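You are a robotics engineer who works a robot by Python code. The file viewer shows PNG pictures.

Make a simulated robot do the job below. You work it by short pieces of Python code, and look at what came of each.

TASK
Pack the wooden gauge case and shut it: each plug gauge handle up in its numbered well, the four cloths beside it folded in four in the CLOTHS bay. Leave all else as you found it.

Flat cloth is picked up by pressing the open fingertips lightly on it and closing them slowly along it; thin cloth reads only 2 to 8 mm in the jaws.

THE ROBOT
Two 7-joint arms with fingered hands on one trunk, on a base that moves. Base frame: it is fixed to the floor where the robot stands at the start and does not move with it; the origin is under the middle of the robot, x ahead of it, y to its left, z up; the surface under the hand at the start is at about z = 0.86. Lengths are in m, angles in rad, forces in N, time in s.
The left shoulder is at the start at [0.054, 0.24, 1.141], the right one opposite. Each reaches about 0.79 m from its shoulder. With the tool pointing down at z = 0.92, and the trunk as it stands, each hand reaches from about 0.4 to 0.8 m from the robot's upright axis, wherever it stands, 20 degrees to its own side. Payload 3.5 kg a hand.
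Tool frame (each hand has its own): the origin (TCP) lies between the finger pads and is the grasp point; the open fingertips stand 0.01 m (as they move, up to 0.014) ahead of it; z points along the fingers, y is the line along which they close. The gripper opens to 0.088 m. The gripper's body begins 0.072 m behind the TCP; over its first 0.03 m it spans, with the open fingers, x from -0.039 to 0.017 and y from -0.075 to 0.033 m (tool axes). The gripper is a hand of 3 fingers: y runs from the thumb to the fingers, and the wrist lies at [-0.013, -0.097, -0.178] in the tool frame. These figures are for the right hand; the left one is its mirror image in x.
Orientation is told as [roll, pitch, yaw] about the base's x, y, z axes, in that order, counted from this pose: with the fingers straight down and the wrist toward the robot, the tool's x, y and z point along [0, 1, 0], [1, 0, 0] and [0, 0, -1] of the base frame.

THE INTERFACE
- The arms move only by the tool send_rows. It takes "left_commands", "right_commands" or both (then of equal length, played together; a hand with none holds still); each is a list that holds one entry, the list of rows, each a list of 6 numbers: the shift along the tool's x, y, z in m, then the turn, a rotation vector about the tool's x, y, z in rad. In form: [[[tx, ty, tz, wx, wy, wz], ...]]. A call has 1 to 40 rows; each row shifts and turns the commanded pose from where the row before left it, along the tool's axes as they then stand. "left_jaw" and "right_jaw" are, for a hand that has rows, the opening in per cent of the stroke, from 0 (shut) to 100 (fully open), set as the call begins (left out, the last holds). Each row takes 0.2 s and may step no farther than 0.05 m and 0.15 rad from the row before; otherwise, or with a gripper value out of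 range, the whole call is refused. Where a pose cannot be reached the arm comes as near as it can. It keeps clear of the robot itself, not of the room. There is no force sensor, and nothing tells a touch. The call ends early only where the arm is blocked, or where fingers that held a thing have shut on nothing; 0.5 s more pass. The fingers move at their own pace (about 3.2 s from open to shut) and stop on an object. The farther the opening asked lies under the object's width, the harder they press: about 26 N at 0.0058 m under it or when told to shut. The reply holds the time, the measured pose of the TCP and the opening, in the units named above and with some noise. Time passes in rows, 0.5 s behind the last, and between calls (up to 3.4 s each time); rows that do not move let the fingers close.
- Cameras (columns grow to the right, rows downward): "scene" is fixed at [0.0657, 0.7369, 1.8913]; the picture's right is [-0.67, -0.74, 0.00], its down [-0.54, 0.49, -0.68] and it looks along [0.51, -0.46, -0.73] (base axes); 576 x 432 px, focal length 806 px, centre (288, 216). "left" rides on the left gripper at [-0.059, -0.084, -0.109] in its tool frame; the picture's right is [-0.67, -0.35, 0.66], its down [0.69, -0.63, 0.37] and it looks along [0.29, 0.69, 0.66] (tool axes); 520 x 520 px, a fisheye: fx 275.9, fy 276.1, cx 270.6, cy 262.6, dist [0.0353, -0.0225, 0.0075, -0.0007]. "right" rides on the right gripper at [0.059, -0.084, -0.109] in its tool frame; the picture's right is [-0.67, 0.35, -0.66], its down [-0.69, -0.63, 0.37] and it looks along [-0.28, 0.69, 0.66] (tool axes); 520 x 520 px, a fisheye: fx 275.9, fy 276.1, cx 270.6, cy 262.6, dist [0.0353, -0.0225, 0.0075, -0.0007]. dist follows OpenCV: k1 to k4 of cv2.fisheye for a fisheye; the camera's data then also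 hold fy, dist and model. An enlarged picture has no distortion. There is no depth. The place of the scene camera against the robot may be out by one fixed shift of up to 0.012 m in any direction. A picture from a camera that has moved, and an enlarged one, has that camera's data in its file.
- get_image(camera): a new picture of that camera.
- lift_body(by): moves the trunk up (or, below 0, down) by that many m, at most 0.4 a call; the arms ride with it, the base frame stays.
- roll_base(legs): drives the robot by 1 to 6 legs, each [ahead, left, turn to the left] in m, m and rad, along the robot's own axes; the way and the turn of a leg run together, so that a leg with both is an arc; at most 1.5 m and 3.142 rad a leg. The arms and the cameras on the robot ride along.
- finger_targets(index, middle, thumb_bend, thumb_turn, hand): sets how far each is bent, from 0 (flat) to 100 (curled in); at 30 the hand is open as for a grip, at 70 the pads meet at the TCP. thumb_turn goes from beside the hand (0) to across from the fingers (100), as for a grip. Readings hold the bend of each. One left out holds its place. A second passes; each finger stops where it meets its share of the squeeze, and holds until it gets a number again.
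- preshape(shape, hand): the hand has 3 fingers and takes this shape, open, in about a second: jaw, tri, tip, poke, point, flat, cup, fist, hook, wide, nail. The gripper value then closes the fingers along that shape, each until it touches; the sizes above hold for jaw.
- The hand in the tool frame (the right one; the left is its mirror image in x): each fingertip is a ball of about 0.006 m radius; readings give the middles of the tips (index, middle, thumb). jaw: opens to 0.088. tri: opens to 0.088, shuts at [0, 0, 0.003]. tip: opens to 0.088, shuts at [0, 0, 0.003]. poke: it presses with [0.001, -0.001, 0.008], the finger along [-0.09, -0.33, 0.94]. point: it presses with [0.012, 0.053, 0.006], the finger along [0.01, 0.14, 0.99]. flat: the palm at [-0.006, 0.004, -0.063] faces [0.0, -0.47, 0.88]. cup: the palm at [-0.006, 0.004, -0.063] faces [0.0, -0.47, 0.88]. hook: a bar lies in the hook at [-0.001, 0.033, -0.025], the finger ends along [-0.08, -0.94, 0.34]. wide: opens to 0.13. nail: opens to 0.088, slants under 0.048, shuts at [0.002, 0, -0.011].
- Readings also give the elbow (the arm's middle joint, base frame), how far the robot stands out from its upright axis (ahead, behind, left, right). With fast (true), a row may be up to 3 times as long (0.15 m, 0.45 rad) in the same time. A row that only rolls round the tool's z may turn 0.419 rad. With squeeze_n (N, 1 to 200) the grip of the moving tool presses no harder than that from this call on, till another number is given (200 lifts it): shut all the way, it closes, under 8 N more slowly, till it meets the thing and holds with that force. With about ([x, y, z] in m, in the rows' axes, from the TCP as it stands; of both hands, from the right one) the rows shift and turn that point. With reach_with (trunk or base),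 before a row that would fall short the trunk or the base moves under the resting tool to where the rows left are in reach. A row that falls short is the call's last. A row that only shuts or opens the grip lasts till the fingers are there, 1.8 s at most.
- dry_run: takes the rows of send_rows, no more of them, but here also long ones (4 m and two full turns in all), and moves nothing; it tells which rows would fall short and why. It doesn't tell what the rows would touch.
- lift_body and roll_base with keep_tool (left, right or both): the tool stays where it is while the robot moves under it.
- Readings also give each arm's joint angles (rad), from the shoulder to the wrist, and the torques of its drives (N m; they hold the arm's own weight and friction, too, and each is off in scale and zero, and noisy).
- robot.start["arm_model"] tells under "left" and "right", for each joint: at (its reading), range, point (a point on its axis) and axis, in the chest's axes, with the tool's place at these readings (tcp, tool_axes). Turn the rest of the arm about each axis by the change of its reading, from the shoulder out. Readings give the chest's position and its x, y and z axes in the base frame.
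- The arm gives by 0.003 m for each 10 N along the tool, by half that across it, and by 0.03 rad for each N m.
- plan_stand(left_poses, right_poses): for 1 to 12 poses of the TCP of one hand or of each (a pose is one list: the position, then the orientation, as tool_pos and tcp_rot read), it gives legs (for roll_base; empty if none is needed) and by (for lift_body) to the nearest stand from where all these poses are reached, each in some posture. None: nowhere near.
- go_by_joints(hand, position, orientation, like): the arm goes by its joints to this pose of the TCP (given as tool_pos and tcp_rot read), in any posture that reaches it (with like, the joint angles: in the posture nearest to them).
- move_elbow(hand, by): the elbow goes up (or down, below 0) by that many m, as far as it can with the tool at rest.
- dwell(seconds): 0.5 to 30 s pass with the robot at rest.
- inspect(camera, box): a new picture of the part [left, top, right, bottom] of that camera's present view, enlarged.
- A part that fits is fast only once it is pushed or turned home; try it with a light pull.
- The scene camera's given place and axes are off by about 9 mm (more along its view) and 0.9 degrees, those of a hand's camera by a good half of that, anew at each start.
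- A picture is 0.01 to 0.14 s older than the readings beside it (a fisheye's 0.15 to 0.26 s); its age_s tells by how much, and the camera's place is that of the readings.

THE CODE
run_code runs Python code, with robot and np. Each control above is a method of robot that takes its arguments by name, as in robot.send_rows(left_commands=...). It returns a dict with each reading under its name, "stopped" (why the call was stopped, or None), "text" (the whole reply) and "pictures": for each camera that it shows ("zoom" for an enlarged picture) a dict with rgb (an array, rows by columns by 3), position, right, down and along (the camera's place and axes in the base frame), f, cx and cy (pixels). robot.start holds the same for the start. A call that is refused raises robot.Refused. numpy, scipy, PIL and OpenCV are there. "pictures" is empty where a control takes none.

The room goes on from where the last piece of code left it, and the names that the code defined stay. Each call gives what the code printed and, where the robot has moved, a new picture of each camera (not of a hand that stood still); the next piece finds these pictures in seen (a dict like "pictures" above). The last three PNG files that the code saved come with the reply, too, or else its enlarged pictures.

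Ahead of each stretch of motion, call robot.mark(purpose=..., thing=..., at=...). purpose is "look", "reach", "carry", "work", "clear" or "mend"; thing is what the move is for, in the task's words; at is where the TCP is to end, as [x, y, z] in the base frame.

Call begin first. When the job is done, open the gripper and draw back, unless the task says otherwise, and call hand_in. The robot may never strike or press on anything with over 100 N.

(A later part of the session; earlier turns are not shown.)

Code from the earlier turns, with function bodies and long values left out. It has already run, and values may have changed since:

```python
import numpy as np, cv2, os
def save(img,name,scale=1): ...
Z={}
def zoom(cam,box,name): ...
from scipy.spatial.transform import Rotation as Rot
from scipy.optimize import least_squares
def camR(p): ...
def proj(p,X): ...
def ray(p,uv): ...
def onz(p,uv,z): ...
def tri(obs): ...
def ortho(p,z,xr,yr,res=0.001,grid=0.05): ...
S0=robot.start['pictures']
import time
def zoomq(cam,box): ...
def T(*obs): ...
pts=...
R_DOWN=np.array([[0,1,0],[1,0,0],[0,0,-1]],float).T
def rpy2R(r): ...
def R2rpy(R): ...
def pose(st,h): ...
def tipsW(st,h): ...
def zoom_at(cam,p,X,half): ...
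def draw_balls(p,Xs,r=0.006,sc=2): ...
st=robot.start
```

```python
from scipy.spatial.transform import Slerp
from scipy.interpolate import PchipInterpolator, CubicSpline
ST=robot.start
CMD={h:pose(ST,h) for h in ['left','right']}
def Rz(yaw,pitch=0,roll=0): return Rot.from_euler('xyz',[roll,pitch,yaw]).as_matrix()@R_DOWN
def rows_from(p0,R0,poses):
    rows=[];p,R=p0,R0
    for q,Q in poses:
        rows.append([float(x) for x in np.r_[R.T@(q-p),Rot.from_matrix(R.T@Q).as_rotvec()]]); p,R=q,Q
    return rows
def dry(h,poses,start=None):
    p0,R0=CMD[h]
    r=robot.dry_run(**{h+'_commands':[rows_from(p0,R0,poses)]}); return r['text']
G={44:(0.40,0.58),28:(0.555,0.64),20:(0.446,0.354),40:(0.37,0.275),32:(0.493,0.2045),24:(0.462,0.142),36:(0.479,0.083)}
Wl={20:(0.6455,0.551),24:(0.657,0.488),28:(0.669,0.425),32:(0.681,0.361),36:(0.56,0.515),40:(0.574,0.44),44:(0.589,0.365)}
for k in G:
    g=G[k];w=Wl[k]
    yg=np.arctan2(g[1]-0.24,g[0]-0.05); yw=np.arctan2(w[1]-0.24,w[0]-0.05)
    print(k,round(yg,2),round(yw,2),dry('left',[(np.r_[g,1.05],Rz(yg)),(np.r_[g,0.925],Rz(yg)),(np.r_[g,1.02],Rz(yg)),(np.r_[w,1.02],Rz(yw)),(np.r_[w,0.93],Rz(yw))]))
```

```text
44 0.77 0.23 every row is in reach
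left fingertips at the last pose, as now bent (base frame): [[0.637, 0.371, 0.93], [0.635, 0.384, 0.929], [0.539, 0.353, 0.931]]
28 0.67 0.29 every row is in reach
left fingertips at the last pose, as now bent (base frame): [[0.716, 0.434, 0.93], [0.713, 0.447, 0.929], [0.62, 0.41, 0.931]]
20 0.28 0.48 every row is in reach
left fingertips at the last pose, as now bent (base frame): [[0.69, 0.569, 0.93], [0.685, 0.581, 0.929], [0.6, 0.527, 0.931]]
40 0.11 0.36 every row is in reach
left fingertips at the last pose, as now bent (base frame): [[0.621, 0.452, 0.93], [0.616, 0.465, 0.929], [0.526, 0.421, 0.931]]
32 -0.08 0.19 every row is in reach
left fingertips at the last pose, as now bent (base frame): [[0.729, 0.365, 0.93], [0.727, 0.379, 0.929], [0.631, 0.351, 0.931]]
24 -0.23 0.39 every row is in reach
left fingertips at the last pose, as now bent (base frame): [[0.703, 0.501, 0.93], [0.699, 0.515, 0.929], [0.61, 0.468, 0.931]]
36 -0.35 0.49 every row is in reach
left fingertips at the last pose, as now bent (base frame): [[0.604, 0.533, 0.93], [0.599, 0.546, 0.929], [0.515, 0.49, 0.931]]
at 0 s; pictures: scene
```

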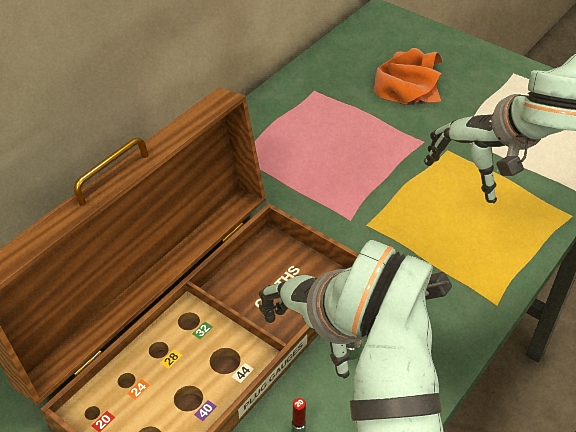

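```python
from scipy.ndimage import map_coordinates, gaussian_filter, gaussian_filter1d
CAL={c:np.zeros(6) for c in ['left','right','scene']}
def corr(p,cal=None):
    c=CAL[p['cam']] if cal is None else cal
    Rc=camR(p).T; U,_,Vt=np.linalg.svd(Rc); Rc=U@Vt
    Rn=Rc@Rot.from_rotvec(c[:3]).as_matrix()
    q=dict(p); q['position']=p['position']+Rc@c[3:6]; q['right'],q['down'],q['along']=Rn.T
    return q
def pic(cam):
    p=dict(robot.get_image(camera=cam)['pictures'][cam]); p['cam']=cam; return p
def zoomq(cam,box):
    p=dict(robot.inspect(camera=cam,box=[int(round(b)) for b in box])['pictures']['zoom']); p['cam']=cam; return p
def zat(p,X,half): return zoom_at(p['cam'],corr(p),np.asarray(X,float),half)
def samp(p,X,sig=0.8):
    u=proj(p,X)-0.5
    im=p['rgb'].astype(np.float32)
    if sig: im=cv2.GaussianBlur(im,(0,0),sig)
    out=np.stack([map_coordinates(im[...,c],[u[...,1],u[...,0]],order=1,cval=np.nan) for c in range(3)],-1)
    return out
def fit_circle(p,X0,r0,span=0.004,mode='dark',iters=3,fixr=False,ang=None):
    """p corrected picture; circle in the plane z=X0.z; returns centre, radius, rms, inlier share"""
    c=np.array(X0,float); r=r0
    th=np.linspace(0,2*np.pi,90,endpoint=False) if ang is None else np.linspace(ang[0],ang[1],90)
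    for it in range(iters):
        sp=span if it==0 else max(span/2**it,0.001)
        rr=np.arange(max(r-sp,0.001),r+sp,0.00005)
        P=c+rr[None,:,None]*np.stack([np.cos(th),np.sin(th),0*th],-1)[:,None,:]
        v=samp(p,P); g=gaussian_filter1d(v,3,axis=1,order=1)
        if mode=='dark': s=g.sum(-1)
        elif mode=='bright': s=-g.sum(-1)
        else: s=np.linalg.norm(g,axis=-1)
        ok=np.isfinite(s).all(1); s=np.nan_to_num(s); i=s.argmax(1); m=s.max(1)
        ok&=m>0.25*np.percentile(m,80)
        E=P[np.arange(len(th)),i][ok][:,:2]
        if len(E)<10: return c,r,9,0
        best=None; rng=np.random.default_rng(0)
        for _ in range(200):
            q=E[rng.choice(len(E),3,replace=False)]
            try: sol=np.linalg.solve(np.c_[2*q,np.ones(3)],(q**2).sum(1))
            except: continue
            rad=np.sqrt(max(sol[2]+sol[0]**2+sol[1]**2,1e-12))
            if abs(rad-r0)>(0.0006 if fixr else span): continue
            n=(np.abs(np.linalg.norm(E-sol[:2],axis=1)-rad)<0.0003).sum()
            if best is None or n>best[0]: best=(n,sol[0],sol[1],rad)
        if best is None: return c,r,9,0
        f=lambda x:np.linalg.norm(E-x[:2],axis=1)-(r0 if fixr else x[2])
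        inl=np.abs(np.linalg.norm(E-np.array(best[1:3]),axis=1)-best[3])<0.0005
        o=least_squares(lambda x:f(x)[inl]*1000,np.array(best[1:]),x_scale=0.001)
        c=np.r_[o.x[:2],c[2]]; r=r0 if fixr else o.x[2]
    return c,r,float(np.sqrt(np.mean(f(o.x)[inl]**2))),inl.sum()/len(th)
def show_circle(p,c,r,half=0.035,n=260):
    im=ortho(p,c[2],(c[0]-half,c[0]+half),(c[1]-half,c[1]+half),2*half/n,0)[:n,:n].copy()
    cv2.circle(im,(n//2*16,n//2*16),int(r/(2*half/n)*16),(0,255,255),1,cv2.LINE_AA,4); return im
def ortho(p,z,xr,yr,res=0.001,grid=0.05):
    ps=p if isinstance(p,list) else [p]
    xs=np.arange(xr[1],xr[0],-res); ys=np.arange(yr[1],yr[0],-res)
    Y,X=np.meshgrid(ys,xs); im=np.zeros(X.shape+(3,),np.uint8)
    for p in ps:
        u=(proj(p,np.stack([X,Y,np.full_like(X,z)],-1))-0.5).astype(np.float32)
        H,W=p['rgb'].shape[:2]; m=(u[...,0]>=1)&(u[...,0]<=W-2)&(u[...,1]>=1)&(u[...,1]<=H-2)
        im[m]=cv2.remap(np.ascontiguousarray(p['rgb']),u[...,0],u[...,1],cv2.INTER_CUBIC)[m]
    if grid:
        o=im.copy(); gx=np.arange(np.ceil(xr[0]/grid)*grid,xr[1],grid); gy=np.arange(np.ceil(yr[0]/grid)*grid,yr[1],grid)
        for x in gx: r=int(round((xr[1]-x)/res)); cv2.line(o,(0,r),(im.shape[1],r),(255,255,255),1)
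        for y in gy: c=int(round((yr[1]-y)/res)); cv2.line(o,(c,0),(c,im.shape[0]),(255,255,255),1)
        im=cv2.addWeighted(o,0.25,im,0.75,0)
        for x in gx: cv2.putText(im,f'{x:.2f}',(2,int(round((xr[1]-x)/res))-2),0,0.38,(0,255,255),1)
        for y in gy: cv2.putText(im,f'{y:.2f}',(int(round((yr[1]-y)/res))+1,12),0,0.38,(0,255,255),1)
    return im
def tile(ims,nc=5):
    h=max(i.shape[0] for i in ims); w=max(i.shape[1] for i in ims); nr=(len(ims)+nc-1)//nc
    o=np.zeros((nr*h,min(nc,len(ims))*w,3),np.uint8)
    for k,i in enumerate(ims): o[k//nc*h:k//nc*h+i.shape[0],k%nc*w:k%nc*w+i.shape[1]]=i
    return o
for c in S0: S0[c]['cam']=c
OBS=[]  # (name, light picture (no rgb), uv, weight)
def light(p): return {k:v for k,v in p.items() if k!='rgb'}
PT={f'w{k}':np.r_[v,0.898] for k,v in Wl.items()}
RAD={f'w{k}':k/2000+0.001 for k in Wl}
ims=[];t0=time.time()
init={'scene':{f'w{k}':onz(Z['sw'],np.array(v[0])/1.5,0.898) for k,v in [(int(k[1:]),v) for k,v in pts.items()]}}
for cam in ['left','right','scene']:
    for k in sorted(Wl):
        n=f'w{k}'; X=PT[n]
        if cam=='scene':
            if k==36: continue
            X=init['scene'][n]
        z=zat(S0[cam],X,40); zc=corr(z)
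        c,r,rms,sh=fit_circle(zc,X,RAD[n],0.006)
        print(cam,n,c.round(4),round(2*r,4),round(rms,5),round(sh,2)); ims.append(show_circle(zc,c,r,n=180))
        if sh>0.6: OBS.append((n,light(z),proj(zc,c),1.0))
save(tile(ims,7),'a.png'); print(time.time()-t0)
```

```text
left w20 [0.6431 0.5508 0.898 ] 0.0208 8e-05 1.0
left w24 [0.6548 0.4879 0.898 ] 0.0248 7e-05 1.0
left w28 [0.6666 0.4248 0.898 ] 0.0286 6e-05 1.0
left w32 [0.678  0.3615 0.898 ] 0.0326 7e-05 1.0
left w36 [0.5606 0.5164 0.898 ] 0.0362 8e-05 1.0
left w40 [0.5744 0.441  0.898 ] 0.0402 8e-05 1.0
left w44 [0.5881 0.3654 0.898 ] 0.0441 9e-05 1.0
right w20 [0.6479 0.5524 0.898 ] 0.0211 0.00019 0.89
right w24 [0.6589 0.4881 0.898 ] 0.0249 0.0002 0.91
right w28 [0.6699 0.4238 0.898 ] 0.0289 0.00015 1.0
right w32 [0.681  0.3595 0.898 ] 0.0329 0.00013 1.0
right w36 [0.564  0.5183 0.898 ] 0.0369 0.00021 0.96
right w40 [0.5773 0.4413 0.898 ] 0.0407 0.00018 0.93
right w44 [0.5906 0.3644 0.898 ] 0.0447 0.00013 1.0
scene w20 [0.6594 0.5597 0.898 ] 0.0213 5e-05 1.0
scene w24 [0.6705 0.4958 0.898 ] 0.0252 5e-05 1.0
scene w28 [0.6815 0.4318 0.898 ] 0.0291 6e-05 1.0
scene w32 [0.6926 0.3679 0.898 ] 0.033 8e-05 1.0
scene w40 [0.5887 0.4482 0.898 ] 0.0408 9e-05 1.0
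scene w44 [0.602  0.3717 0.898 ] 0.0447 9e-05 1.0
10.308125019073486
at 0 s; pictures: a.png
```

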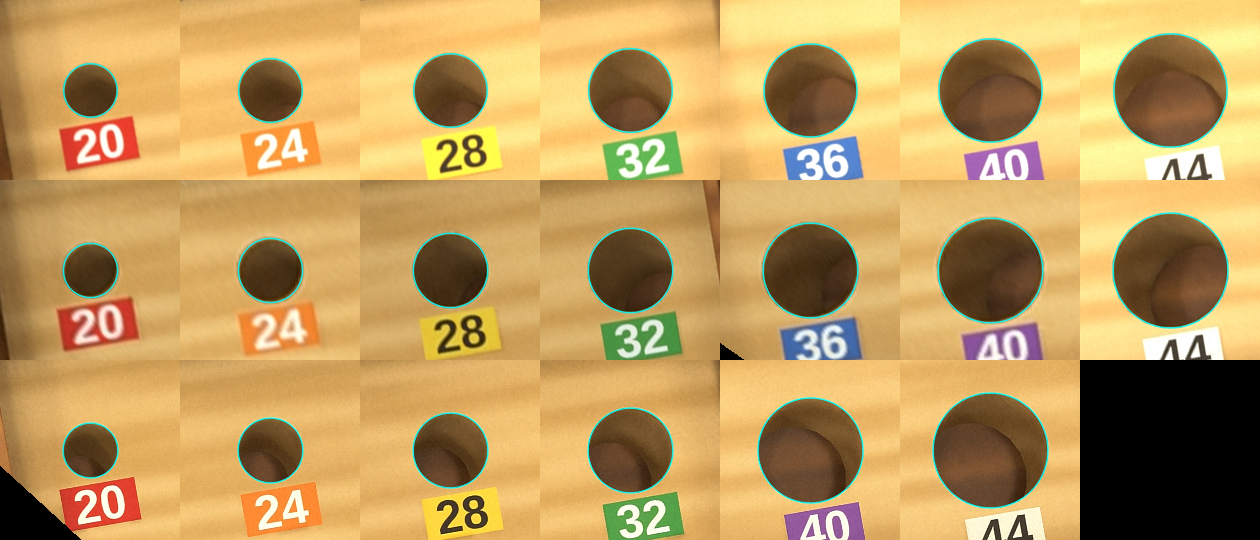

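```python
ims=[]
for k in G: PT[f'g{k}']=np.r_[G[k],0.945]
PT['g44']=onz(Z['z1'],(223,316),0.945); PT['g40']=onz(Z['z2'],(303,411),0.945)
for cam,ks in [('left',[20,40,32,24,36,44]),('right',[20,32,24,36]),('scene',[20])]:
    for k in ks:
        n=f'g{k}'; X=PT[n]
        if cam=='scene': X=onz(S0['scene'],(299,403),0.945)
        z=zat(S0[cam],X,40); zc=corr(z)
        c,r,rms,sh=fit_circle(zc,X,0.009,0.004,mode='any')
        print(cam,n,c.round(4),round(2*r,4),round(rms,5),round(sh,2)); ims.append(show_circle(zc,c,r,half=0.05,n=300))
        Z[cam+n]=(z,c,sh)
save(tile(ims,4),'a.png')
```

```text
left g20 [0.4461 0.3536 0.945 ] 0.0174 6e-05 0.97
left g40 [0.3671 0.2787 0.945 ] 0.0175 0.00018 0.67
left g32 [0.4925 0.2059 0.945 ] 0.0156 4e-05 0.9
left g24 [0.4613 0.143  0.945 ] 0.0175 0.00018 0.89
left g36 [0.477  0.0868 0.945 ] 0.0175 0.0001 0.87
left g44 [0.4025 0.5723 0.945 ] 0.0174 0.00015 0.79
right g20 [0.446 0.354 0.945] 0.018 9 0
right g32 [0.4935 0.2048 0.945 ] 0.0165 0.00019 0.86
right g24 [0.4619 0.1401 0.945 ] 0.0159 2e-05 1.0
right g36 [0.4777 0.083  0.945 ] 0.0167 0.00019 0.93
scene g20 [0.4591 0.3586 0.945 ] 0.0177 8e-05 0.96
at 0 s; pictures: a.png
```

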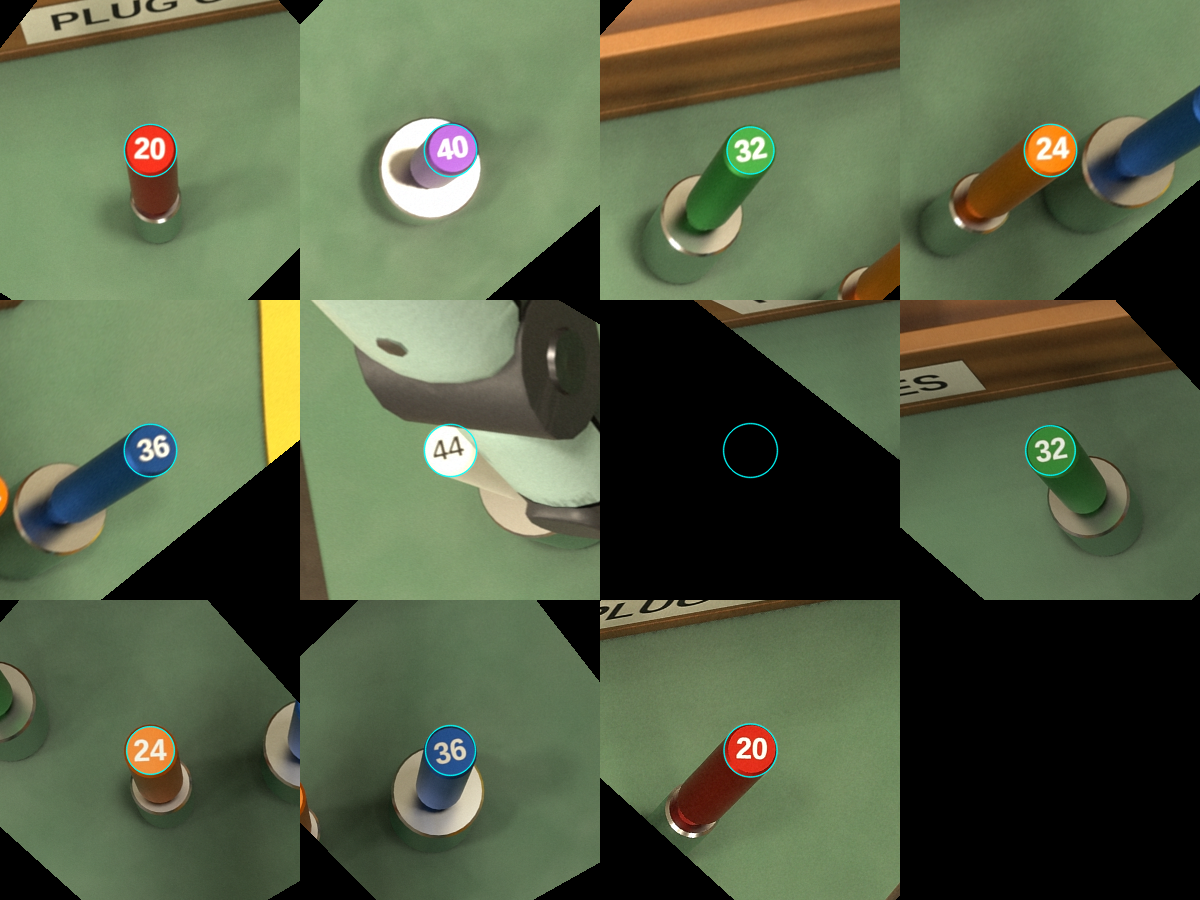

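```python
for key,(z,c,sh) in [(k,v) for k,v in Z.items() if isinstance(v,tuple)]:
    if sh>0.75: OBS.append((key[-3:],light(z),proj(corr(z),c),0.7))
def dense(wps,r=0.04,N=400):
    P=[np.asarray(w[0],float) for w in wps]; Rs=Rot.from_matrix([w[1] for w in wps])
    L=np.array([max(np.linalg.norm(P[i+1]-P[i]),0.3*(Rs[i].inv()*Rs[i+1]).magnitude(),1e-5) for i in range(len(P)-1)])
    S=np.r_[0,np.cumsum(L)]; s=np.linspace(0,S[-1],N); s[-1]=S[-1]
    pos=np.stack([np.interp(s,S,[p[k] for p in P]) for k in range(3)],1)
    sl=Slerp(S,Rs); Q=sl(np.clip(s,0,S[-1])); Qm=Q.as_matrix()
    for i in range(1,len(P)-1):
        ri=wps[i][2] if len(wps[i])>2 else r
        ri=min(ri,L[i-1]*(0.5 if i>1 else 0.9),L[i]*(0.5 if i<len(P)-2 else 0.9))
        if ri<1e-4: continue
        m=np.abs(s-S[i])<ri
        if not m.any(): continue
        t=((s[m]-S[i]+ri)/(2*ri))[:,None]
        a=P[i]+(P[i-1]-P[i])*ri/L[i-1]; b=P[i]+(P[i+1]-P[i])*ri/L[i]
        pos[m]=(1-t)**2*a+2*t*(1-t)*P[i]+t**2*b
        ra=(Rs[i].inv()*sl(S[i]-ri)).as_rotvec(); rb=(Rs[i].inv()*sl(S[i]+ri)).as_rotvec()
        Qm[m]=(Rs[i]*Rot.from_rotvec((1-t)**2*ra+t**2*rb)).as_matrix()
    return pos,Qm
def timing(D,v=0.04,w=0.12,ease=(2,3),nmin=1):
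    N=len(next(iter(D.values()))[0]); c=np.zeros(N-1)
    for pos,Q in D.values():
        Rr=Rot.from_matrix(Q)
        c=np.maximum(c,np.maximum(np.linalg.norm(np.diff(pos,axis=0),axis=1)/v,(Rr[:-1].inv()*Rr[1:]).magnitude()/w))
    C=np.r_[0,np.cumsum(c+1e-9)]; n=nmin
    while True:
        i=np.arange(n); sp=np.minimum(1,np.minimum((i+1)/(ease[0]+1),(n-i)/(ease[1]+1)))
        if sp.sum()>=C[-1]: break
        n+=1
    u=np.interp(np.cumsum(sp)/sp.sum()*C[-1],C,np.arange(N)); out={}
    for h,(pos,Q) in D.items():
        Rr=Slerp(np.arange(N),Rot.from_matrix(Q))(np.clip(u,0,N-1)).as_matrix()
        out[h]=[(np.array([np.interp(x,np.arange(N),pos[:,k]) for k in range(3)]),Rr[j]) for j,x in enumerate(u)]
    return out
def upd(r):
    global ST
    ST={**ST,**r}
    for c,p in r.get('pictures',{}).items():
        if c!='zoom': p=dict(p); p['cam']=c; LAST[c]=p
LAST=dict(S0)
def report(hs=('left','right')):
    for h in hs:
        p,R=pose(ST,h); q,Q=CMD[h]
        print(h,'pos',p.round(4),'rpy',np.round(ST[h+'_tcp_rot'],3),'err mm',((p-q)*1000).round(1),'rot err',Rot.from_matrix(R@Q.T).as_rotvec().round(3),'open',ST[h+'_opening'],'elbow',ST[h+'_elbow'])
    print('t',ST['t'],'stopped',ST['stopped'])
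def play(PL,jaw={},quiet=False,**kw):
    n=len(next(iter(PL.values())))
    for i in range(0,n,40):
        args=dict(kw)
        for h,pl in PL.items():
            args[h+'_commands']=[rows_from(*CMD[h],pl[i:i+40])]
            if h in jaw and i==0: args[h+'_jaw']=float(jaw[h])
        r=robot.send_rows(**args); upd(r)
        for h,pl in PL.items(): CMD[h]=pl[i:i+40][-1]
        if r['stopped']:
            print('STOPPED:',r['text']); report(PL.keys())
            for h in PL: CMD[h]=pose(ST,h)
            return False
    if not quiet: report(PL.keys())
    return True
def plan(W,v=0.04,w=0.12,r=0.04,ease=(2,3),nmin=1):
    return timing({h:dense([CMD[h]]+list(wp),r) for h,wp in W.items()},v,w,ease,nmin)
def check(PL):
    n=len(next(iter(PL.values()))); k=max(1,int(np.ceil(n/40)))
    idx=list(range(n-1,-1,-k))[::-1]
    r=robot.dry_run(**{h+'_commands':[rows_from(*CMD[h],[pl[i] for i in idx])] for h,pl in PL.items()})
    ok=r['text'].startswith('every row is in reach')
    if not ok: print('DRY:',r['text'])
    return ok
def go(W,jaw={},v=0.04,w=0.12,r=0.04,ease=(2,3),nmin=1,chk=True,quiet=False,**kw):
    PL=plan(W,v,w,r,ease,nmin)
    if chk and not check(PL): raise RuntimeError('not in reach')
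    return play(PL,jaw,quiet,**kw)
def hold(jaw,n=1,**kw):
    return play({h:[CMD[h]]*n for h in jaw},jaw,**kw)
def mark(purpose,thing,at): robot.mark(purpose=purpose,thing=thing,at=[float(round(x,3)) for x in at])
CMD={'left':(np.array([0.3944,0.4,1.1954]),Rz(0)),'right':(np.array([0.4639,0.0564,1.1581]),Rz(0))}
mark('reach','plug gauge 44',[0.405,0.578,0.915])
go({'left':[([0.405,0.578,1.0],Rz(0.55))],'right':[([0.47,-0.30,1.10],Rz(-0.35))]},jaw={'left':60})
print(ST['text'])
```

```text
left pos [0.4032 0.5767 1.002 ] rpy [-0.002  0.003  0.55 ] err mm [-1.8 -1.3  2. ] rot err [-0.003  0.002  0.   ] open 0.0523 elbow [0.054, 0.531, 1.056]
right pos [ 0.4687 -0.3008  1.1015] rpy [ 0.    -0.003 -0.349] err mm [-1.3 -0.8  1.5] rot err [-0.001 -0.003  0.001] open 0.0876 elbow [0.175, -0.491, 1.285]
t 3.7 stopped None
t: 3.7
left_tool_pos: [0.4032, 0.5767, 1.002]
left_tcp_rot: [-0.002, 0.003, 0.55]
left_opening: 0.0523
left_shape: jaw
left_bend: [46.0, 46.0, 47.0, 100.0]
left_fingertips: [[-0.0051, 0.0319, 0.0027], [0.0098, 0.0313, 0.0033], [0.0001, -0.032, 0.002]]
left_joint angles: [-0.056, 1.237, 0.625, 1.864, 1.559, -1.824, 1.133]
left_joint torques: [3.62, 12.93, 4.02, 1.65, -0.26, 0.15, 0.01]
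left_elbow: [0.054, 0.531, 1.056]
right_tool_pos: [0.4687, -0.3008, 1.1015]
right_tcp_rot: [0.0, -0.003, -0.349]
right_opening: 0.0876
right_shape: jaw
right_bend: [30.0, 30.0, 30.0, 97.0]
right_fingertips: [[0.0048, 0.0491, 0.0021], [-0.0084, 0.0509, 0.0025], [0.0001, -0.0497, 0.0017]]
right_joint angles: [2.133, 1.641, -1.696, 2.187, -2.251, 1.6, -2.258]
right_joint torques: [8.35, -0.65, 4.61, -2.29, -0.34, -0.31, 0.19]
right_elbow: [0.175, -0.491, 1.285]
left joints allow a turn about the tool's z of: [1.745, -1.222]
right joints allow a turn about the tool's z of: [5.934, -0.524]
trunk travel left (down, up): [-0.223, 0.232]
robot x, y, heading: [-0.0013, 0.0015, 0.001]
stands out: [0.53, 0.23, 0.62, 0.56]
chest position: [0.0153, 0.0007, 1.1455]
chest axes: [[0.9895, -0.0001, -0.1446], [0.0, 1.0, -0.0006], [0.1446, 0.0006, 0.9895]]
at 4 s; pictures: scene, right, left
```

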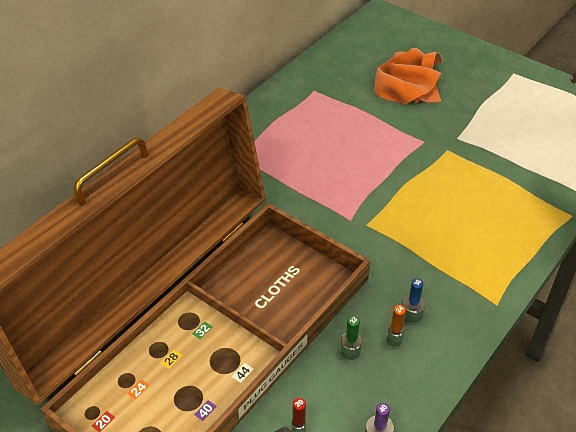

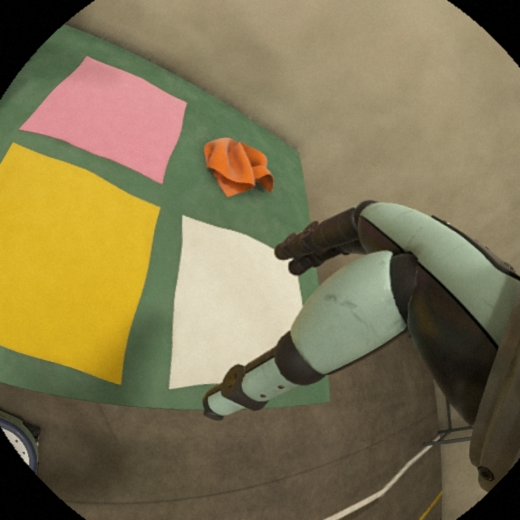

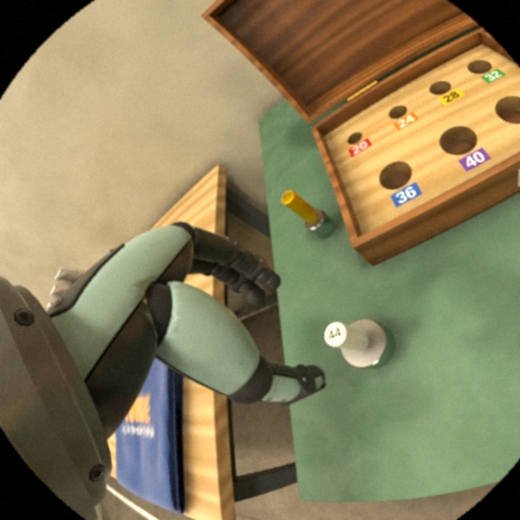

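```python
for k in G: RAD[f'g{k}']=0.00875
def observe(cam,names,span=0.005,minsh=0.7,add=True,half=40,guess=None,fresh=True):
    base=pic(cam) if fresh else LAST[cam]; ims=[]; res={}
    for n in names:
        X=PT[n] if guess is None or n not in guess else guess[n]
        u=proj(corr(base),X); H,W=base['rgb'].shape[:2]
        if not(5<u[0]<W-5 and 5<u[1]<H-5): print(cam,n,'out of view'); continue
        d=np.linalg.norm(X-base['position']); hf=max(half,(RAD[n]+span)*1.3*base['f']/d)
        z=zat(base,X,hf); zc=corr(z)
        c,r,rms,sh=fit_circle(zc,X,RAD[n],span,mode='dark' if n[0]=='w' else 'any')
        print(cam,n,c.round(4),'d',((c-PT[n])[:2]*1000).round(1),'dia',round(2*r,4),round(rms,5),round(sh,2)); ims.append(show_circle(zc,c,r,n=200))
        res[n]=(c,r,sh)
        if add and sh>minsh: OBS.append((n,light(z),proj(zc,c),1.0 if n[0]=='w' else 0.7))
    return res,ims
p=pic('left')
PT['g44']=onz(p,(335,335),0.937); PT['g28']=onz(p,(289,198),0.937)
gs={f'w{k}':onz(p,uv,0.89) for k,uv in {20:(355,138),24:(398,112),28:(440,88),32:(480,67),36:(395,175),40:(458,140)}.items()}
r1,i1=observe('left',list(gs)+['g44','g28'],guess=gs)
s=pic('scene')
gs={f'g{k}':onz(s,uv,0.94) for k,uv in {32:(354,321),24:(399,309),36:(417,283),40:(384,408)}.items()}
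r2,i2=observe('scene',list(gs),guess=gs)
save(tile(i1+i2,6),'a.png')
```

```text
left w20 [0.6499 0.5541 0.89  ] d [4.4 3.1] dia 0.0213 6e-05 1.0
left w24 [0.6617 0.4898 0.89  ] d [4.7 1.8] dia 0.0252 6e-05 1.0
left w28 [0.6735 0.4253 0.89  ] d [4.5 0.3] dia 0.0291 6e-05 1.0
left w32 [0.6852 0.3606 0.89  ] d [ 4.2 -0.4] dia 0.0331 0.00017 0.99
left w36 [0.5651 0.5189 0.89  ] d [5.1 3.9] dia 0.037 8e-05 1.0
left w40 [0.5792 0.4419 0.89  ] d [5.2 1.9] dia 0.0411 9e-05 1.0
left g44 [0.4046 0.5759 0.937 ] d [ 0.5 -0.5] dia 0.0179 6e-05 0.99
left g28 [0.5525 0.6236 0.937 ] d [2.3 1.5] dia 0.0181 0.00017 0.92
scene g32 [0.5069 0.2074 0.94  ] d [13.9  2.9] dia 0.0177 0.00019 0.81
scene g24 [0.4761 0.143  0.94  ] d [14.1  1. ] dia 0.0159 4e-05 0.89
scene g36 [0.4909 0.0873 0.94  ] d [11.9  4.3] dia 0.0177 0.00012 0.91
scene g40 [0.3819 0.2787 0.94  ] d [14.   0.8] dia 0.0087 0.00021 0.68
at 4 s; pictures: a.png
```

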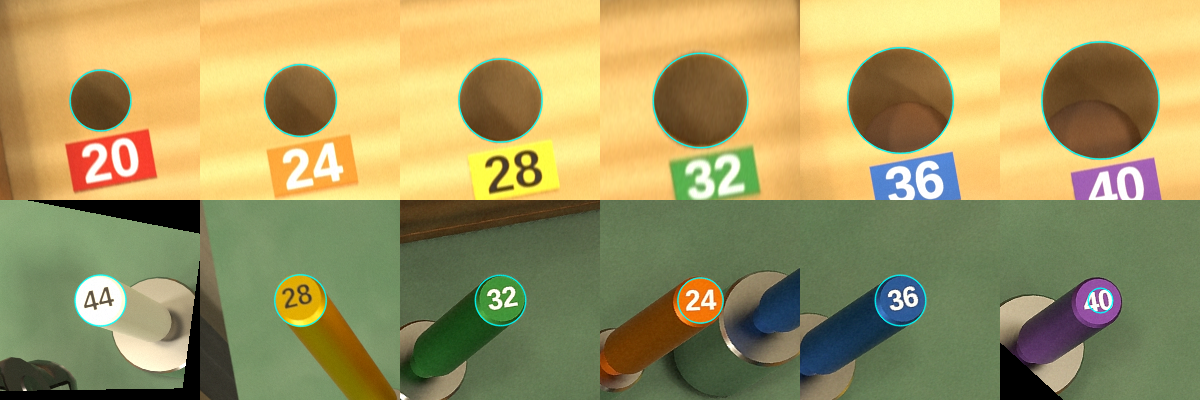

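```python
MOUNT={}
for h in ['left','right']:
    ps=[]
    for st,pp in [(robot.start,S0[h]),(ST,LAST[h])]:
        p,R=pose(st,h); ps.append((R.T@(pp['position']-p),R.T@camR(pp).T)); print(h,ps[-1][0].round(4),ps[-1][1].T.round(4).tolist())
def notgreen(im):
    im=im.astype(float); return (im[...,0]-im[...,1]*0.85)>8
def corner(p,X,d,half=0.025):
    res=0.0002
    im=ortho(p,X[2],(X[0]-half,X[0]+half),(X[1]-half,X[1]+half),res,0)
    m=notgreen(cv2.GaussianBlur(im,(0,0),1.5))
    n,lab,stt,cen=cv2.connectedComponentsWithStats(m.astype(np.uint8))
    rr,cc=np.mgrid[:m.shape[0],:m.shape[1]]; xx=X[0]+half-rr*res; yy=X[1]+half-cc*res
    q=np.array(X[:2])-np.array(d)*0.012/np.linalg.norm(d); l=lab[int((X[0]+half-q[0])/res),int((X[1]+half-q[1])/res)]
    s=np.where(lab==l,xx*d[0]+yy*d[1],-9); i=np.unravel_index(s.argmax(),s.shape)
    im=im.copy(); cv2.circle(im,(int(i[1]),int(i[0])),4,(255,0,0),1)
    return np.array([xx[i],yy[i],X[2]]),im
DIRS={'FL':(-1,1),'FR':(-1,-1),'BL':(1,1),'BR':(1,-1)}
sc=pic('scene'); rc=pic('right'); ims=[]
man=[(sc,{'pFL':(351,220),'pFR':(424,143),'pBR':(315,91),'yBL':(367,225),'yBR':(448,151),'yFR':(572,216),'yFL':(497,305),'wBL':(457,137),'wBR':(514,74)}),
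(rc,{'pFL':(19,130),'pFR':(162,184),'pBR':(187,103),'pBL':(87,57),'yBL':(13,143),'yBR':(160,208),'yFR':(121,384),'wBL':(183,215),'wFL':(169,389)}),
(S0['right'],{'pBL':(258,196),'yFR':(283,476),'wFL':(305,478),'wBR':(377,390),'wFR':(369,480)}),
(Z['rt'],{'pFL':(212,104),'yBL':(207,134),'yFL':(18,507)}),
(S0['left'],{'pFL':(450,120),'yBL':(463,120),'pFR':(484,58),'pBR':(405,51)})]
Z['rt']['cam']='right';Z['lt']['cam']='left';Z['stl']['cam']='scene';Z['str']['cam']='scene'
for j,(p,d) in enumerate(man):
    for n,uv in d.items():
        X=onz(p,uv,0.856)
        z=zat(p,X,36) if j<2 else p
        c,im=corner(z,X,DIRS[n[1:]]); ims.append(cv2.resize(im,(160,160)))
        OBS.append(('c'+n,light(z),proj(z,c),0.5 if j in(0,1,3) else 0.25)); PT['c'+n]=c
save(tile(ims,8),'a.png')
```

```text
left [-0.0589 -0.0828 -0.1094] [[-0.6692, -0.3475, 0.6569], [0.6861, -0.6286, 0.3664], [0.2856, 0.6958, 0.6589]]
left [-0.1537 -0.202  -0.3021] [[-0.3869, -0.6452, 0.6589], [0.9146, -0.1768, 0.3638], [-0.1182, 0.7433, 0.6583]]
right [ 0.0577 -0.0825 -0.109 ] [[-0.6716, 0.3469, -0.6547], [-0.6843, -0.6293, 0.3686], [-0.2842, 0.6954, 0.66]]
right [ 0.3603 -0.2233 -0.1663] [[-0.5108, 0.5584, -0.6536], [-0.8591, -0.3589, 0.3649], [-0.0309, 0.7479, 0.663]]
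at 4 s; pictures: a.png
```

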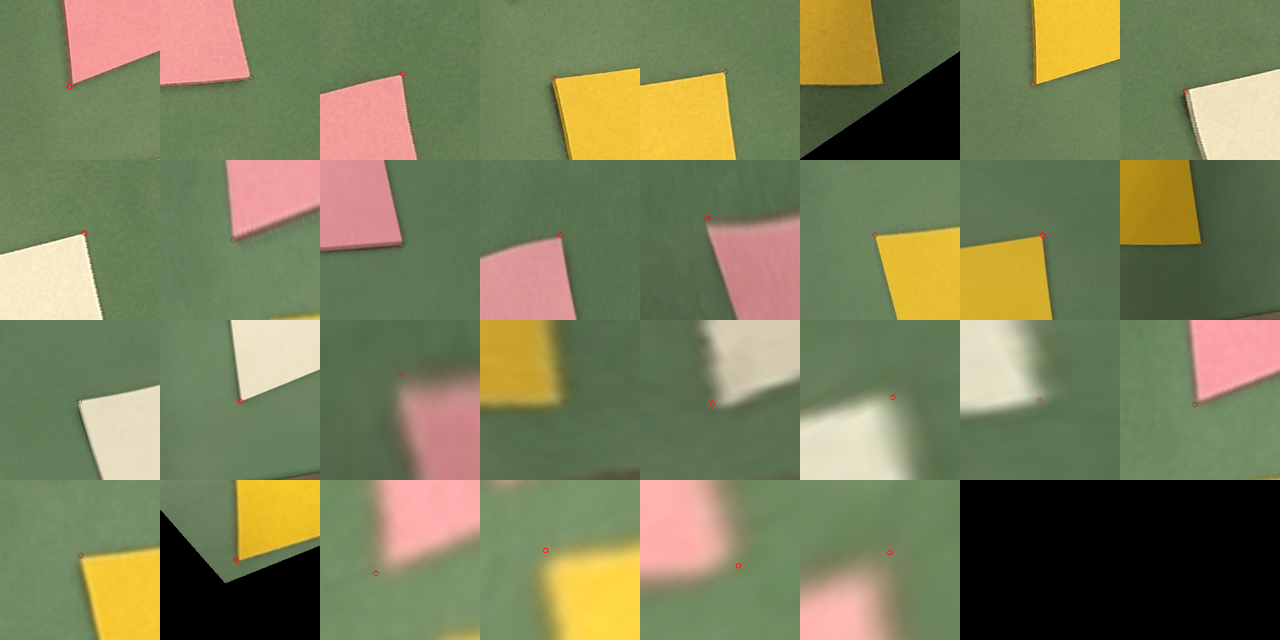

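```python
OBS=[o for o in OBS if not(o[0][0]=='c' and o[3]<0.3 and o[1]['cam']=='left')]
MT={'left':(np.array([-0.0589,-0.0837,-0.1091]),np.array([[-0.6692,-0.3487,0.6562],[0.6861,-0.6293,0.3651],[0.2856,0.6945,0.6603]]).T)}
for h in ['left','right']:
    pp=pic(h); p,R=pose(ST,h); print(h,(R.T@(pp['position']-p)).round(4),(camR(pp)@R).round(4).tolist())
TIPOBS=[]
for h,zn,lst in [('left','lt',[([-0.005,0.049,0.002],(377,142)),([0.009,0.05,0.003],(321,204))]),('right','rt',[([0.005,0.049,0.002],(681,96)),([-0.009,0.05,0.003],(739,160))])]:
    p,R=pose(robot.start,h)
    for t,uv in lst: TIPOBS.append((p+R@np.array(t),light(Z[zn]),np.array(uv)/2,0.0012))
for h,zn,lst in [('left','stl',[([-0.005,0.049,0.002],(187,180)),([0.009,0.05,0.003],(246,138))]),('right','str',[([0.005,0.049,0.002],(213,882-648)),([-0.009,0.05,0.003],(247,860-648))])]:
    p,R=pose(robot.start,h)
    for t,uv in lst: TIPOBS.append((p+R@np.array(t),light(Z[zn]),np.array(uv)/1.5,0.0015))
ZP={'w':0.888,'g':0.936,'c':0.858}
def vkey(p): return (p['cam'],)+tuple(np.round(p['position'],3))
def BA(verbose=True):
    names=sorted({o[0] for o in OBS}); views=sorted({vkey(o[1]) for o in OBS if o[1]['cam']!='scene'})
    cams=['left','right','scene']; kinds=sorted({n[0] for n in names})
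    x0=np.r_[np.concatenate([CAL[c] for c in cams]),[ZP[k] for k in kinds],np.concatenate([PT[n][:2] for n in names]),np.zeros(6*len(views))]
    nk=len(kinds); o1=18+nk; o2=o1+2*len(names)
    pre=[]
    for n,p,uv,w in OBS:
        Rc=camR(p).T;U,_,Vt=np.linalg.svd(Rc);Rc=U@Vt
        q=dict(p);q['right'],q['down'],q['along']=np.eye(3); pre.append((names.index(n),kinds.index(n[0]),cams.index(p['cam']),views.index(vkey(p)) if p['cam']!='scene' else -1,p['position'],Rc,ray(q,uv),w))
    ni,ki,ci,vi,Pc,Rc,dc,W=[np.array(a) for a in zip(*pre)]
    def res(x,full=False):
        cal=x[:18].reshape(3,6)[ci]; vv=np.vstack([x[o2:].reshape(-1,6),np.zeros(6)])[vi]
        X=np.c_[x[o1:o2].reshape(-1,2)[ni],x[18:o1][ki]]
        d=np.einsum('nij,nj->ni',Rc,Rot.from_rotvec(cal[:,:3]+vv[:,:3]).apply(dc)); o=Pc+np.einsum('nij,nj->ni',Rc,cal[:,3:]+vv[:,3:])
        e=np.cross(X-o,d); D=np.linalg.norm(X-o,axis=1)
        if full: return np.linalg.norm(e,axis=1)
        out=[(e*(W/np.where(ci==2,0.0004,0.0001+0.0004*D))[:,None]).ravel()]
        for Xt,p,uv,s in TIPOBS:
            q=corr(p,x[6*cams.index(p['cam']):][:6]); out.append(np.cross(Xt-q['position'],ray(q,uv))/s)
        out+= [x[:12]/np.tile([.006]*3+[.003]*3,2),x[12:18]/np.array([.01]*3+[.009]*3),x[o2:]/np.tile([.001]*3+[.0005]*3,len(views))]
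        return np.concatenate(out)
    o=least_squares(res,x0,x_scale=0.001,loss='soft_l1',f_scale=2.0); x=o.x
    for i,c in enumerate(cams): CAL[c]=x[6*i:6*i+6].copy()
    for i,k in enumerate(kinds): ZP[k]=x[18+i]
    for i,n in enumerate(names): PT[n]=np.r_[x[o1+2*i:o1+2*i+2],ZP[n[0]]]
    sd=np.sqrt(np.diag(np.linalg.pinv(o.jac.T@o.jac))); e=res(x,True)
    if verbose:
        for i,c in enumerate(cams): print(c,(CAL[c]*1000).round(1),'sd',(sd[6*i:6*i+6]*1000).round(1))
        print({k:round(v,4) for k,v in ZP.items()},(sd[18:o1]*1000).round(1))
        for i,n in enumerate(names):
            if n[0]!='c' or verbose>1: print(n,PT[n].round(4),'sd',(sd[o1+2*i:o1+2*i+2]*1000).round(1),'res',(e[ni==i]*1000).round(1))
        print('view corr max',np.abs(x[o2:].reshape(-1,6)).max(0).round(4))
BA(2)
```

```text
left [-0.0596 -0.0828 -0.1094] [[-0.6685, -0.3481, 0.6572], [0.6868, -0.6282, 0.3659], [0.2855, 0.6958, 0.6589]]
right [ 0.0585 -0.0822 -0.1087] [[-0.6708, 0.3471, -0.6556], [-0.6847, -0.6296, 0.3673], [-0.2852, 0.6952, 0.6599]]
left [-0.3  2.3  6.  -2.8 -5.  -1.1] sd [2.1 2.3 1.9 0.9 0.8 1.2]
right [ 3.3  4.1  1.2 -0.5  1.5  4. ] sd [2.  2.2 1.6 0.8 0.7 1.5]
scene [ 5.2  7.  -0.9  2.4  7.2 -6.7] sd [1.9 2.3 1.6 2.6 2.3 2.4]
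{'w': np.float64(0.8929), 'g': np.float64(0.9426), 'c': np.float64(0.8645)} [1.8 1.7 1.7]
cpBL [0.948  0.0556 0.8645] sd [2.8 1.5] res [0.3 1.6]
cpBR [ 0.9925 -0.1987  0.8645] sd [2.8 1.6] res [0.1 0.2]
cpFL [0.6848 0.0095 0.8645] sd [1.7 1. ] res [0.6 0.9 0.7]
cpFR [ 0.7341 -0.2451  0.8645] sd [2.  1.4] res [0.7 0.4]
cwBL [ 0.6996 -0.2979  0.8645] sd [1.9 1.5] res [0.3 0.2]
cwBR [ 0.7529 -0.5509  0.8645] sd [2.3 2.5] res [0.2 1. ]
cwFL [ 0.4427 -0.3486  0.8645] sd [1.4 1.6] res [0.1 1.3]
cwFR [ 0.4967 -0.6038  0.8645] sd [2.5 4.5] res [0.]
cyBL [ 0.6604 -0.0029  0.8645] sd [1.6 1. ] res [0.5 0.5 0.3]
cyBR [ 0.6908 -0.26    0.8645] sd [1.8 1.4] res [0.1 0.1]
cyFL [ 0.3992 -0.0305  0.8645] sd [1.2 1. ] res [0.3 0.1]
cyFR [ 0.431  -0.2885  0.8645] sd [1.3 1.4] res [0.2 0.1 0.9]
g20 [0.4507 0.3523 0.9426] sd [1.1 0.7] res [0.1 0.2]
g24 [0.4651 0.138  0.9426] sd [1.1 0.8] res [0.3 0.1 0.5]
g28 [0.5541 0.6216 0.9426] sd [1.8 1.6] res [0.]
g32 [0.4967 0.2023 0.9426] sd [1.1 0.7] res [0.3 0.2 0.2]
g36 [0.4807 0.0811 0.9426] sd [1.1 0.9] res [0.2 0.2 0.4]
g44 [0.4077 0.5755 0.9426] sd [1.1 1.3] res [0.2 0.1]
w20 [0.6534 0.5532 0.8929] sd [1.7 1.2] res [0.2 0.1 0.1 0. ]
w24 [0.6647 0.4887 0.8929] sd [1.6 1. ] res [0.1 0.  0.1 0. ]
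w28 [0.6761 0.4241 0.8929] sd [1.6 0.9] res [0.1 0.1 0.1 0.1]
w32 [0.6873 0.3594 0.8929] sd [1.6 0.8] res [0.1 0.2 0.1 0.1]
w36 [0.5688 0.5184 0.8929] sd [1.4 1. ] res [0.1 0.1 0.1]
w40 [0.5823 0.4411 0.8929] sd [1.4 0.9] res [0.1 0.  0.1 0. ]
w44 [0.5958 0.3638 0.8929] sd [1.4 0.8] res [0.1 0.1 0.1]
view corr max [0.0001 0.0001 0.0003 0.0001 0.0001 0.0001]
at 4 s; pictures: none, as the robot has not moved
```

```python
MS={'left':[],'right':[]}
def addmount(h,st,pp):
    p,R=pose(st,h); U,_,Vt=np.linalg.svd(camR(pp).T); MS[h].append((R.T@(pp['position']-p),R.T@U@Vt))
for h in MS: addmount(h,robot.start,S0[h]); addmount(h,ST,pic(h))
def toolpose(h,pp=None,learn=True):
    if pp is None:
        r=robot.get_image(camera=h); pp=r['pictures'][h]
        if learn: addmount(h,r if h+'_tool_pos' in r else ST,pp)
    mp=np.mean([m[0] for m in MS[h]],0); mR=Rot.from_matrix([m[1] for m in MS[h]]).mean().as_matrix()
    U,_,Vt=np.linalg.svd(camR(pp).T); R=U@Vt@mR.T
    return pp['position']-R@mp,R
r=robot.get_image(camera='left'); print(r.keys(), r['text'])
p,R=toolpose('left'); print(p.round(4),R2rpy(R).round(4),CMD['left'][0])
OFF={h:toolpose(h)[0]-CMD[h][0] for h in MS}; print(OFF)
for h in MS: CMD[h]=(CMD[h][0]+OFF[h],CMD[h][1])
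GRIP=np.array([0.002,0,0])
R=Rz(0.55); tgt=np.r_[PT['g44'][:2],0.92]-R@GRIP
mark('reach','plug gauge 44',tgt)
go({'left':[(tgt+[0,0,0.04],R),(tgt,R)]},jaw={'left':48},v=0.03)
p,R=toolpose('left'); print(p.round(4),R2rpy(R).round(4))
r1,i1=observe('left',['g44','g28','w20','w36','w24'])
save(tile(i1,6),'a.png'); save(pic('left')['rgb'],'b.png',1.5)
```

```text
dict_keys(['stopped', 'text', 'taken', 'pictures']) taken
[0.4033 0.5765 1.002 ] [-0.0018  0.0031  0.5498] [0.405 0.578 1.   ]
{'left': array([-0.00170894, -0.00143647,  0.00200325]), 'right': array([-0.00112814, -0.00062484,  0.00144879])}
left pos [0.4084 0.5738 0.9198] rpy [0.    0.003 0.55 ] err mm [-0.3  0.  -0.2] rot err [-0.002  0.003  0.   ] open 0.042 elbow [0.047, 0.51, 1.004]
t 5.1 stopped None
[0.4084 0.5737 0.9198] [-0.0009  0.0031  0.5494]
left g44 [0.413  0.5751 0.9426] d [ 5.3 -0.4] dia 0.0194 0.00023 0.41
left g28 [0.5584 0.6266 0.9426] d [4.2 5. ] dia 0.0217 0.00015 0.29
left w20 [0.6431 0.551  0.8929] d [-10.3  -2.2] dia 0.0203 0.00012 1.0
left w36 [0.5612 0.5174 0.8929] d [-7.6 -1. ] dia 0.0357 9e-05 1.0
left w24 [0.654  0.4888 0.8929] d [-10.7   0.1] dia 0.0242 0.00011 1.0
at 5 s; pictures: scene, left, a.png, b.png
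```

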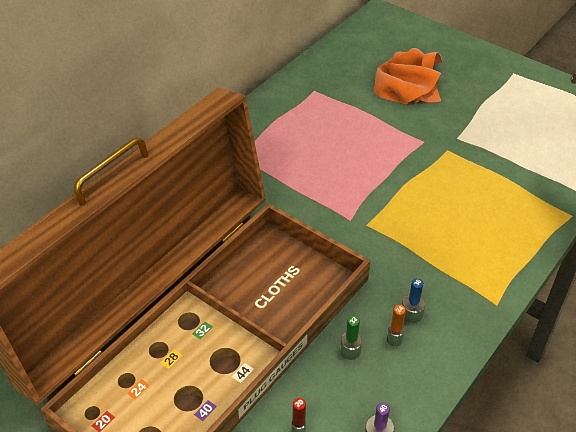

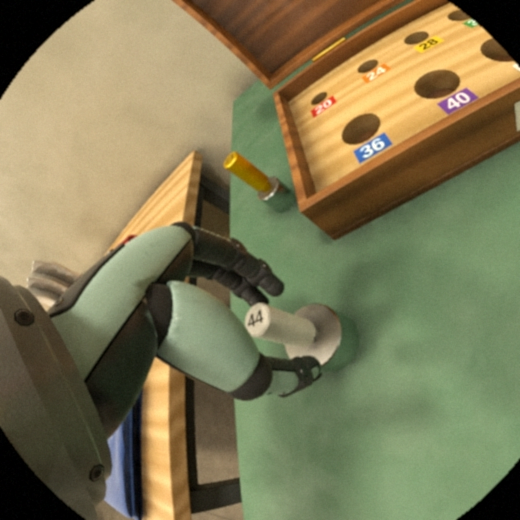

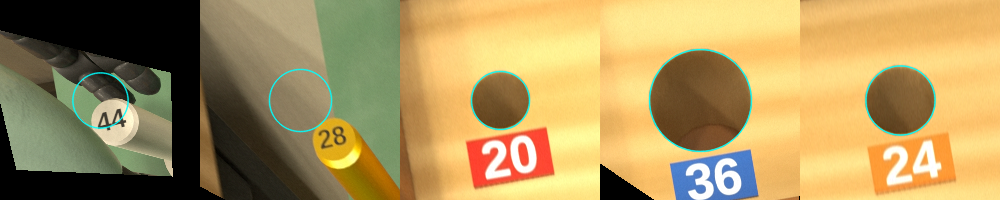

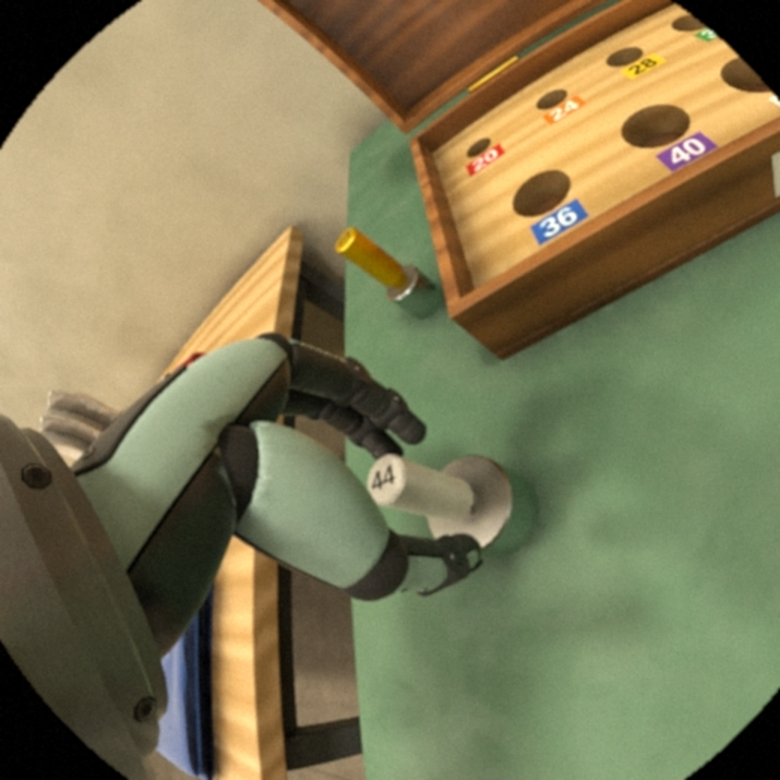

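```python
BA(1)
p=corr(pic('left'))
gs={'g44':onz(p,(257,319),ZP['g']),'g28':onz(p,(232,160),ZP['g'])}
r1,i1=observe('left',['g44','g28','w28','w40'],guess=gs,span=0.003)
save(tile(i1,6),'a.png'); BA(1)
p,R=toolpose('left'); print(R.T@(PT['g44']-p))
```

```text
left [-2.2  2.7  6.  -3.  -5.6 -0.2] sd [2.  2.3 1.9 0.9 0.8 1.2]
right [ 3.7  3.9  0.3 -0.3  2.   6.1] sd [2.  2.2 1.6 0.8 0.7 1.5]
scene [  4.3   6.2  -1.9   2.2   6.6 -10. ] sd [1.9 2.3 1.6 2.6 2.3 2.3]
{'w': np.float64(0.8893), 'g': np.float64(0.9398), 'c': np.float64(0.862)} [1.8 1.7 1.7]
g20 [0.4515 0.3524 0.9398] sd [1.1 0.7] res [0.1 0.1]
g24 [0.4662 0.137  0.9398] sd [1.1 0.8] res [0.3 0.  0.4]
g28 [0.555  0.6233 0.9398] sd [1.8 1.6] res [0.]
g32 [0.4979 0.2016 0.9398] sd [1.2 0.7] res [0.3 0.2 0.3]
g36 [0.4819 0.0799 0.9398] sd [1.1 0.8] res [0.2 0.2 0.5]
g44 [0.4079 0.5769 0.9398] sd [1.1 1.3] res [0.1 0. ]
w20 [0.6552 0.5546 0.8893] sd [1.7 1.1] res [0.2 0.2 0.2 0.1 0.2]
w24 [0.6666 0.4899 0.8893] sd [1.6 1. ] res [0.1 0.1 0.1 0.1 0.2]
w28 [0.6781 0.4248 0.8893] sd [1.6 0.9] res [0.1 0.1 0.1 0.1]
w32 [0.6894 0.3598 0.8893] sd [1.6 0.8] res [0.1 0.1 0.1 0.1]
w36 [0.5702 0.5196 0.8893] sd [1.4 1. ] res [0.1 0.1 0.  0.1]
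w40 [0.5839 0.4419 0.8893] sd [1.4 0.8] res [0.1 0.1 0.1 0.1]
w44 [0.5975 0.3642 0.8893] sd [1.4 0.8] res [0.1 0.1 0.1]
view corr max [0.0015 0.0007 0.001  0.0012 0.0015 0.0006]
left g44 [0.407  0.5728 0.9398] d [-0.9 -4.1] dia 0.017 0.00012 0.91
left g28 [0.5478 0.6174 0.9398] d [-7.2 -5.9] dia 0.0174 0.00021 0.79
left w28 [0.672  0.4262 0.8893] d [-6.1  1.4] dia 0.0284 0.00019 0.89
left w40 [0.5796 0.4429 0.8893] d [-4.3  1. ] dia 0.0404 9e-05 1.0
left [-2.7  2.2  7.5 -3.1 -5.8  0.3] sd [1.8 2.1 1.8 0.9 0.7 1.2]
right [ 3.8  3.7  1.  -0.2  2.2  6.9] sd [2.  2.1 1.5 0.8 0.7 1.5]
scene [  4.8   6.1  -0.9   1.6   7.2 -11.7] sd [1.9 2.3 1.6 2.6 2.2 2.4]
{'w': np.float64(0.888), 'g': np.float64(0.9377), 'c': np.float64(0.8607)} [1.8 1.6 1.7]
g20 [0.4526 0.3529 0.9377] sd [1.1 0.7] res [0.  0.1]
g24 [0.4672 0.1368 0.9377] sd [1.1 0.8] res [0.2 0.1 0.5]
g28 [0.5574 0.6253 0.9377] sd [1.7 1.5] res [0.1 0.2]
g32 [0.499  0.2017 0.9377] sd [1.1 0.7] res [0.4 0.3 0.3]
g36 [0.4829 0.0794 0.9377] sd [1.1 0.9] res [0.2 0.2 0.4]
g44 [0.409  0.5785 0.9377] sd [1.1 1.3] res [0.2 0.1 0.2]
w20 [0.6568 0.5558 0.888 ] sd [1.6 1.2] res [0.2 0.1 0.1 0.1 0. ]
w24 [0.6681 0.4907 0.888 ] sd [1.6 1. ] res [0.1 0.  0.1 0.  0. ]
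w28 [0.6796 0.4255 0.888 ] sd [1.6 0.9] res [0.1 0.1 0.1 0.1 0. ]
w32 [0.6908 0.3603 0.888 ] sd [1.6 0.8] res [0.1 0.1 0.1 0.1]
w36 [0.5714 0.5206 0.888 ] sd [1.4 1. ] res [0.1 0.1 0.1 0.1]
w40 [0.5851 0.4426 0.888 ] sd [1.4 0.8] res [0.1 0.1 0.  0.1 0.1]
w44 [0.5987 0.3647 0.888 ] sd [1.4 0.8] res [0.1 0.1 0.1]
view corr max [0.001  0.0006 0.0004 0.0021 0.0009 0.0015]
[ 0.00375113  0.00300137 -0.01797925]
at 5 s; pictures: a.png
```

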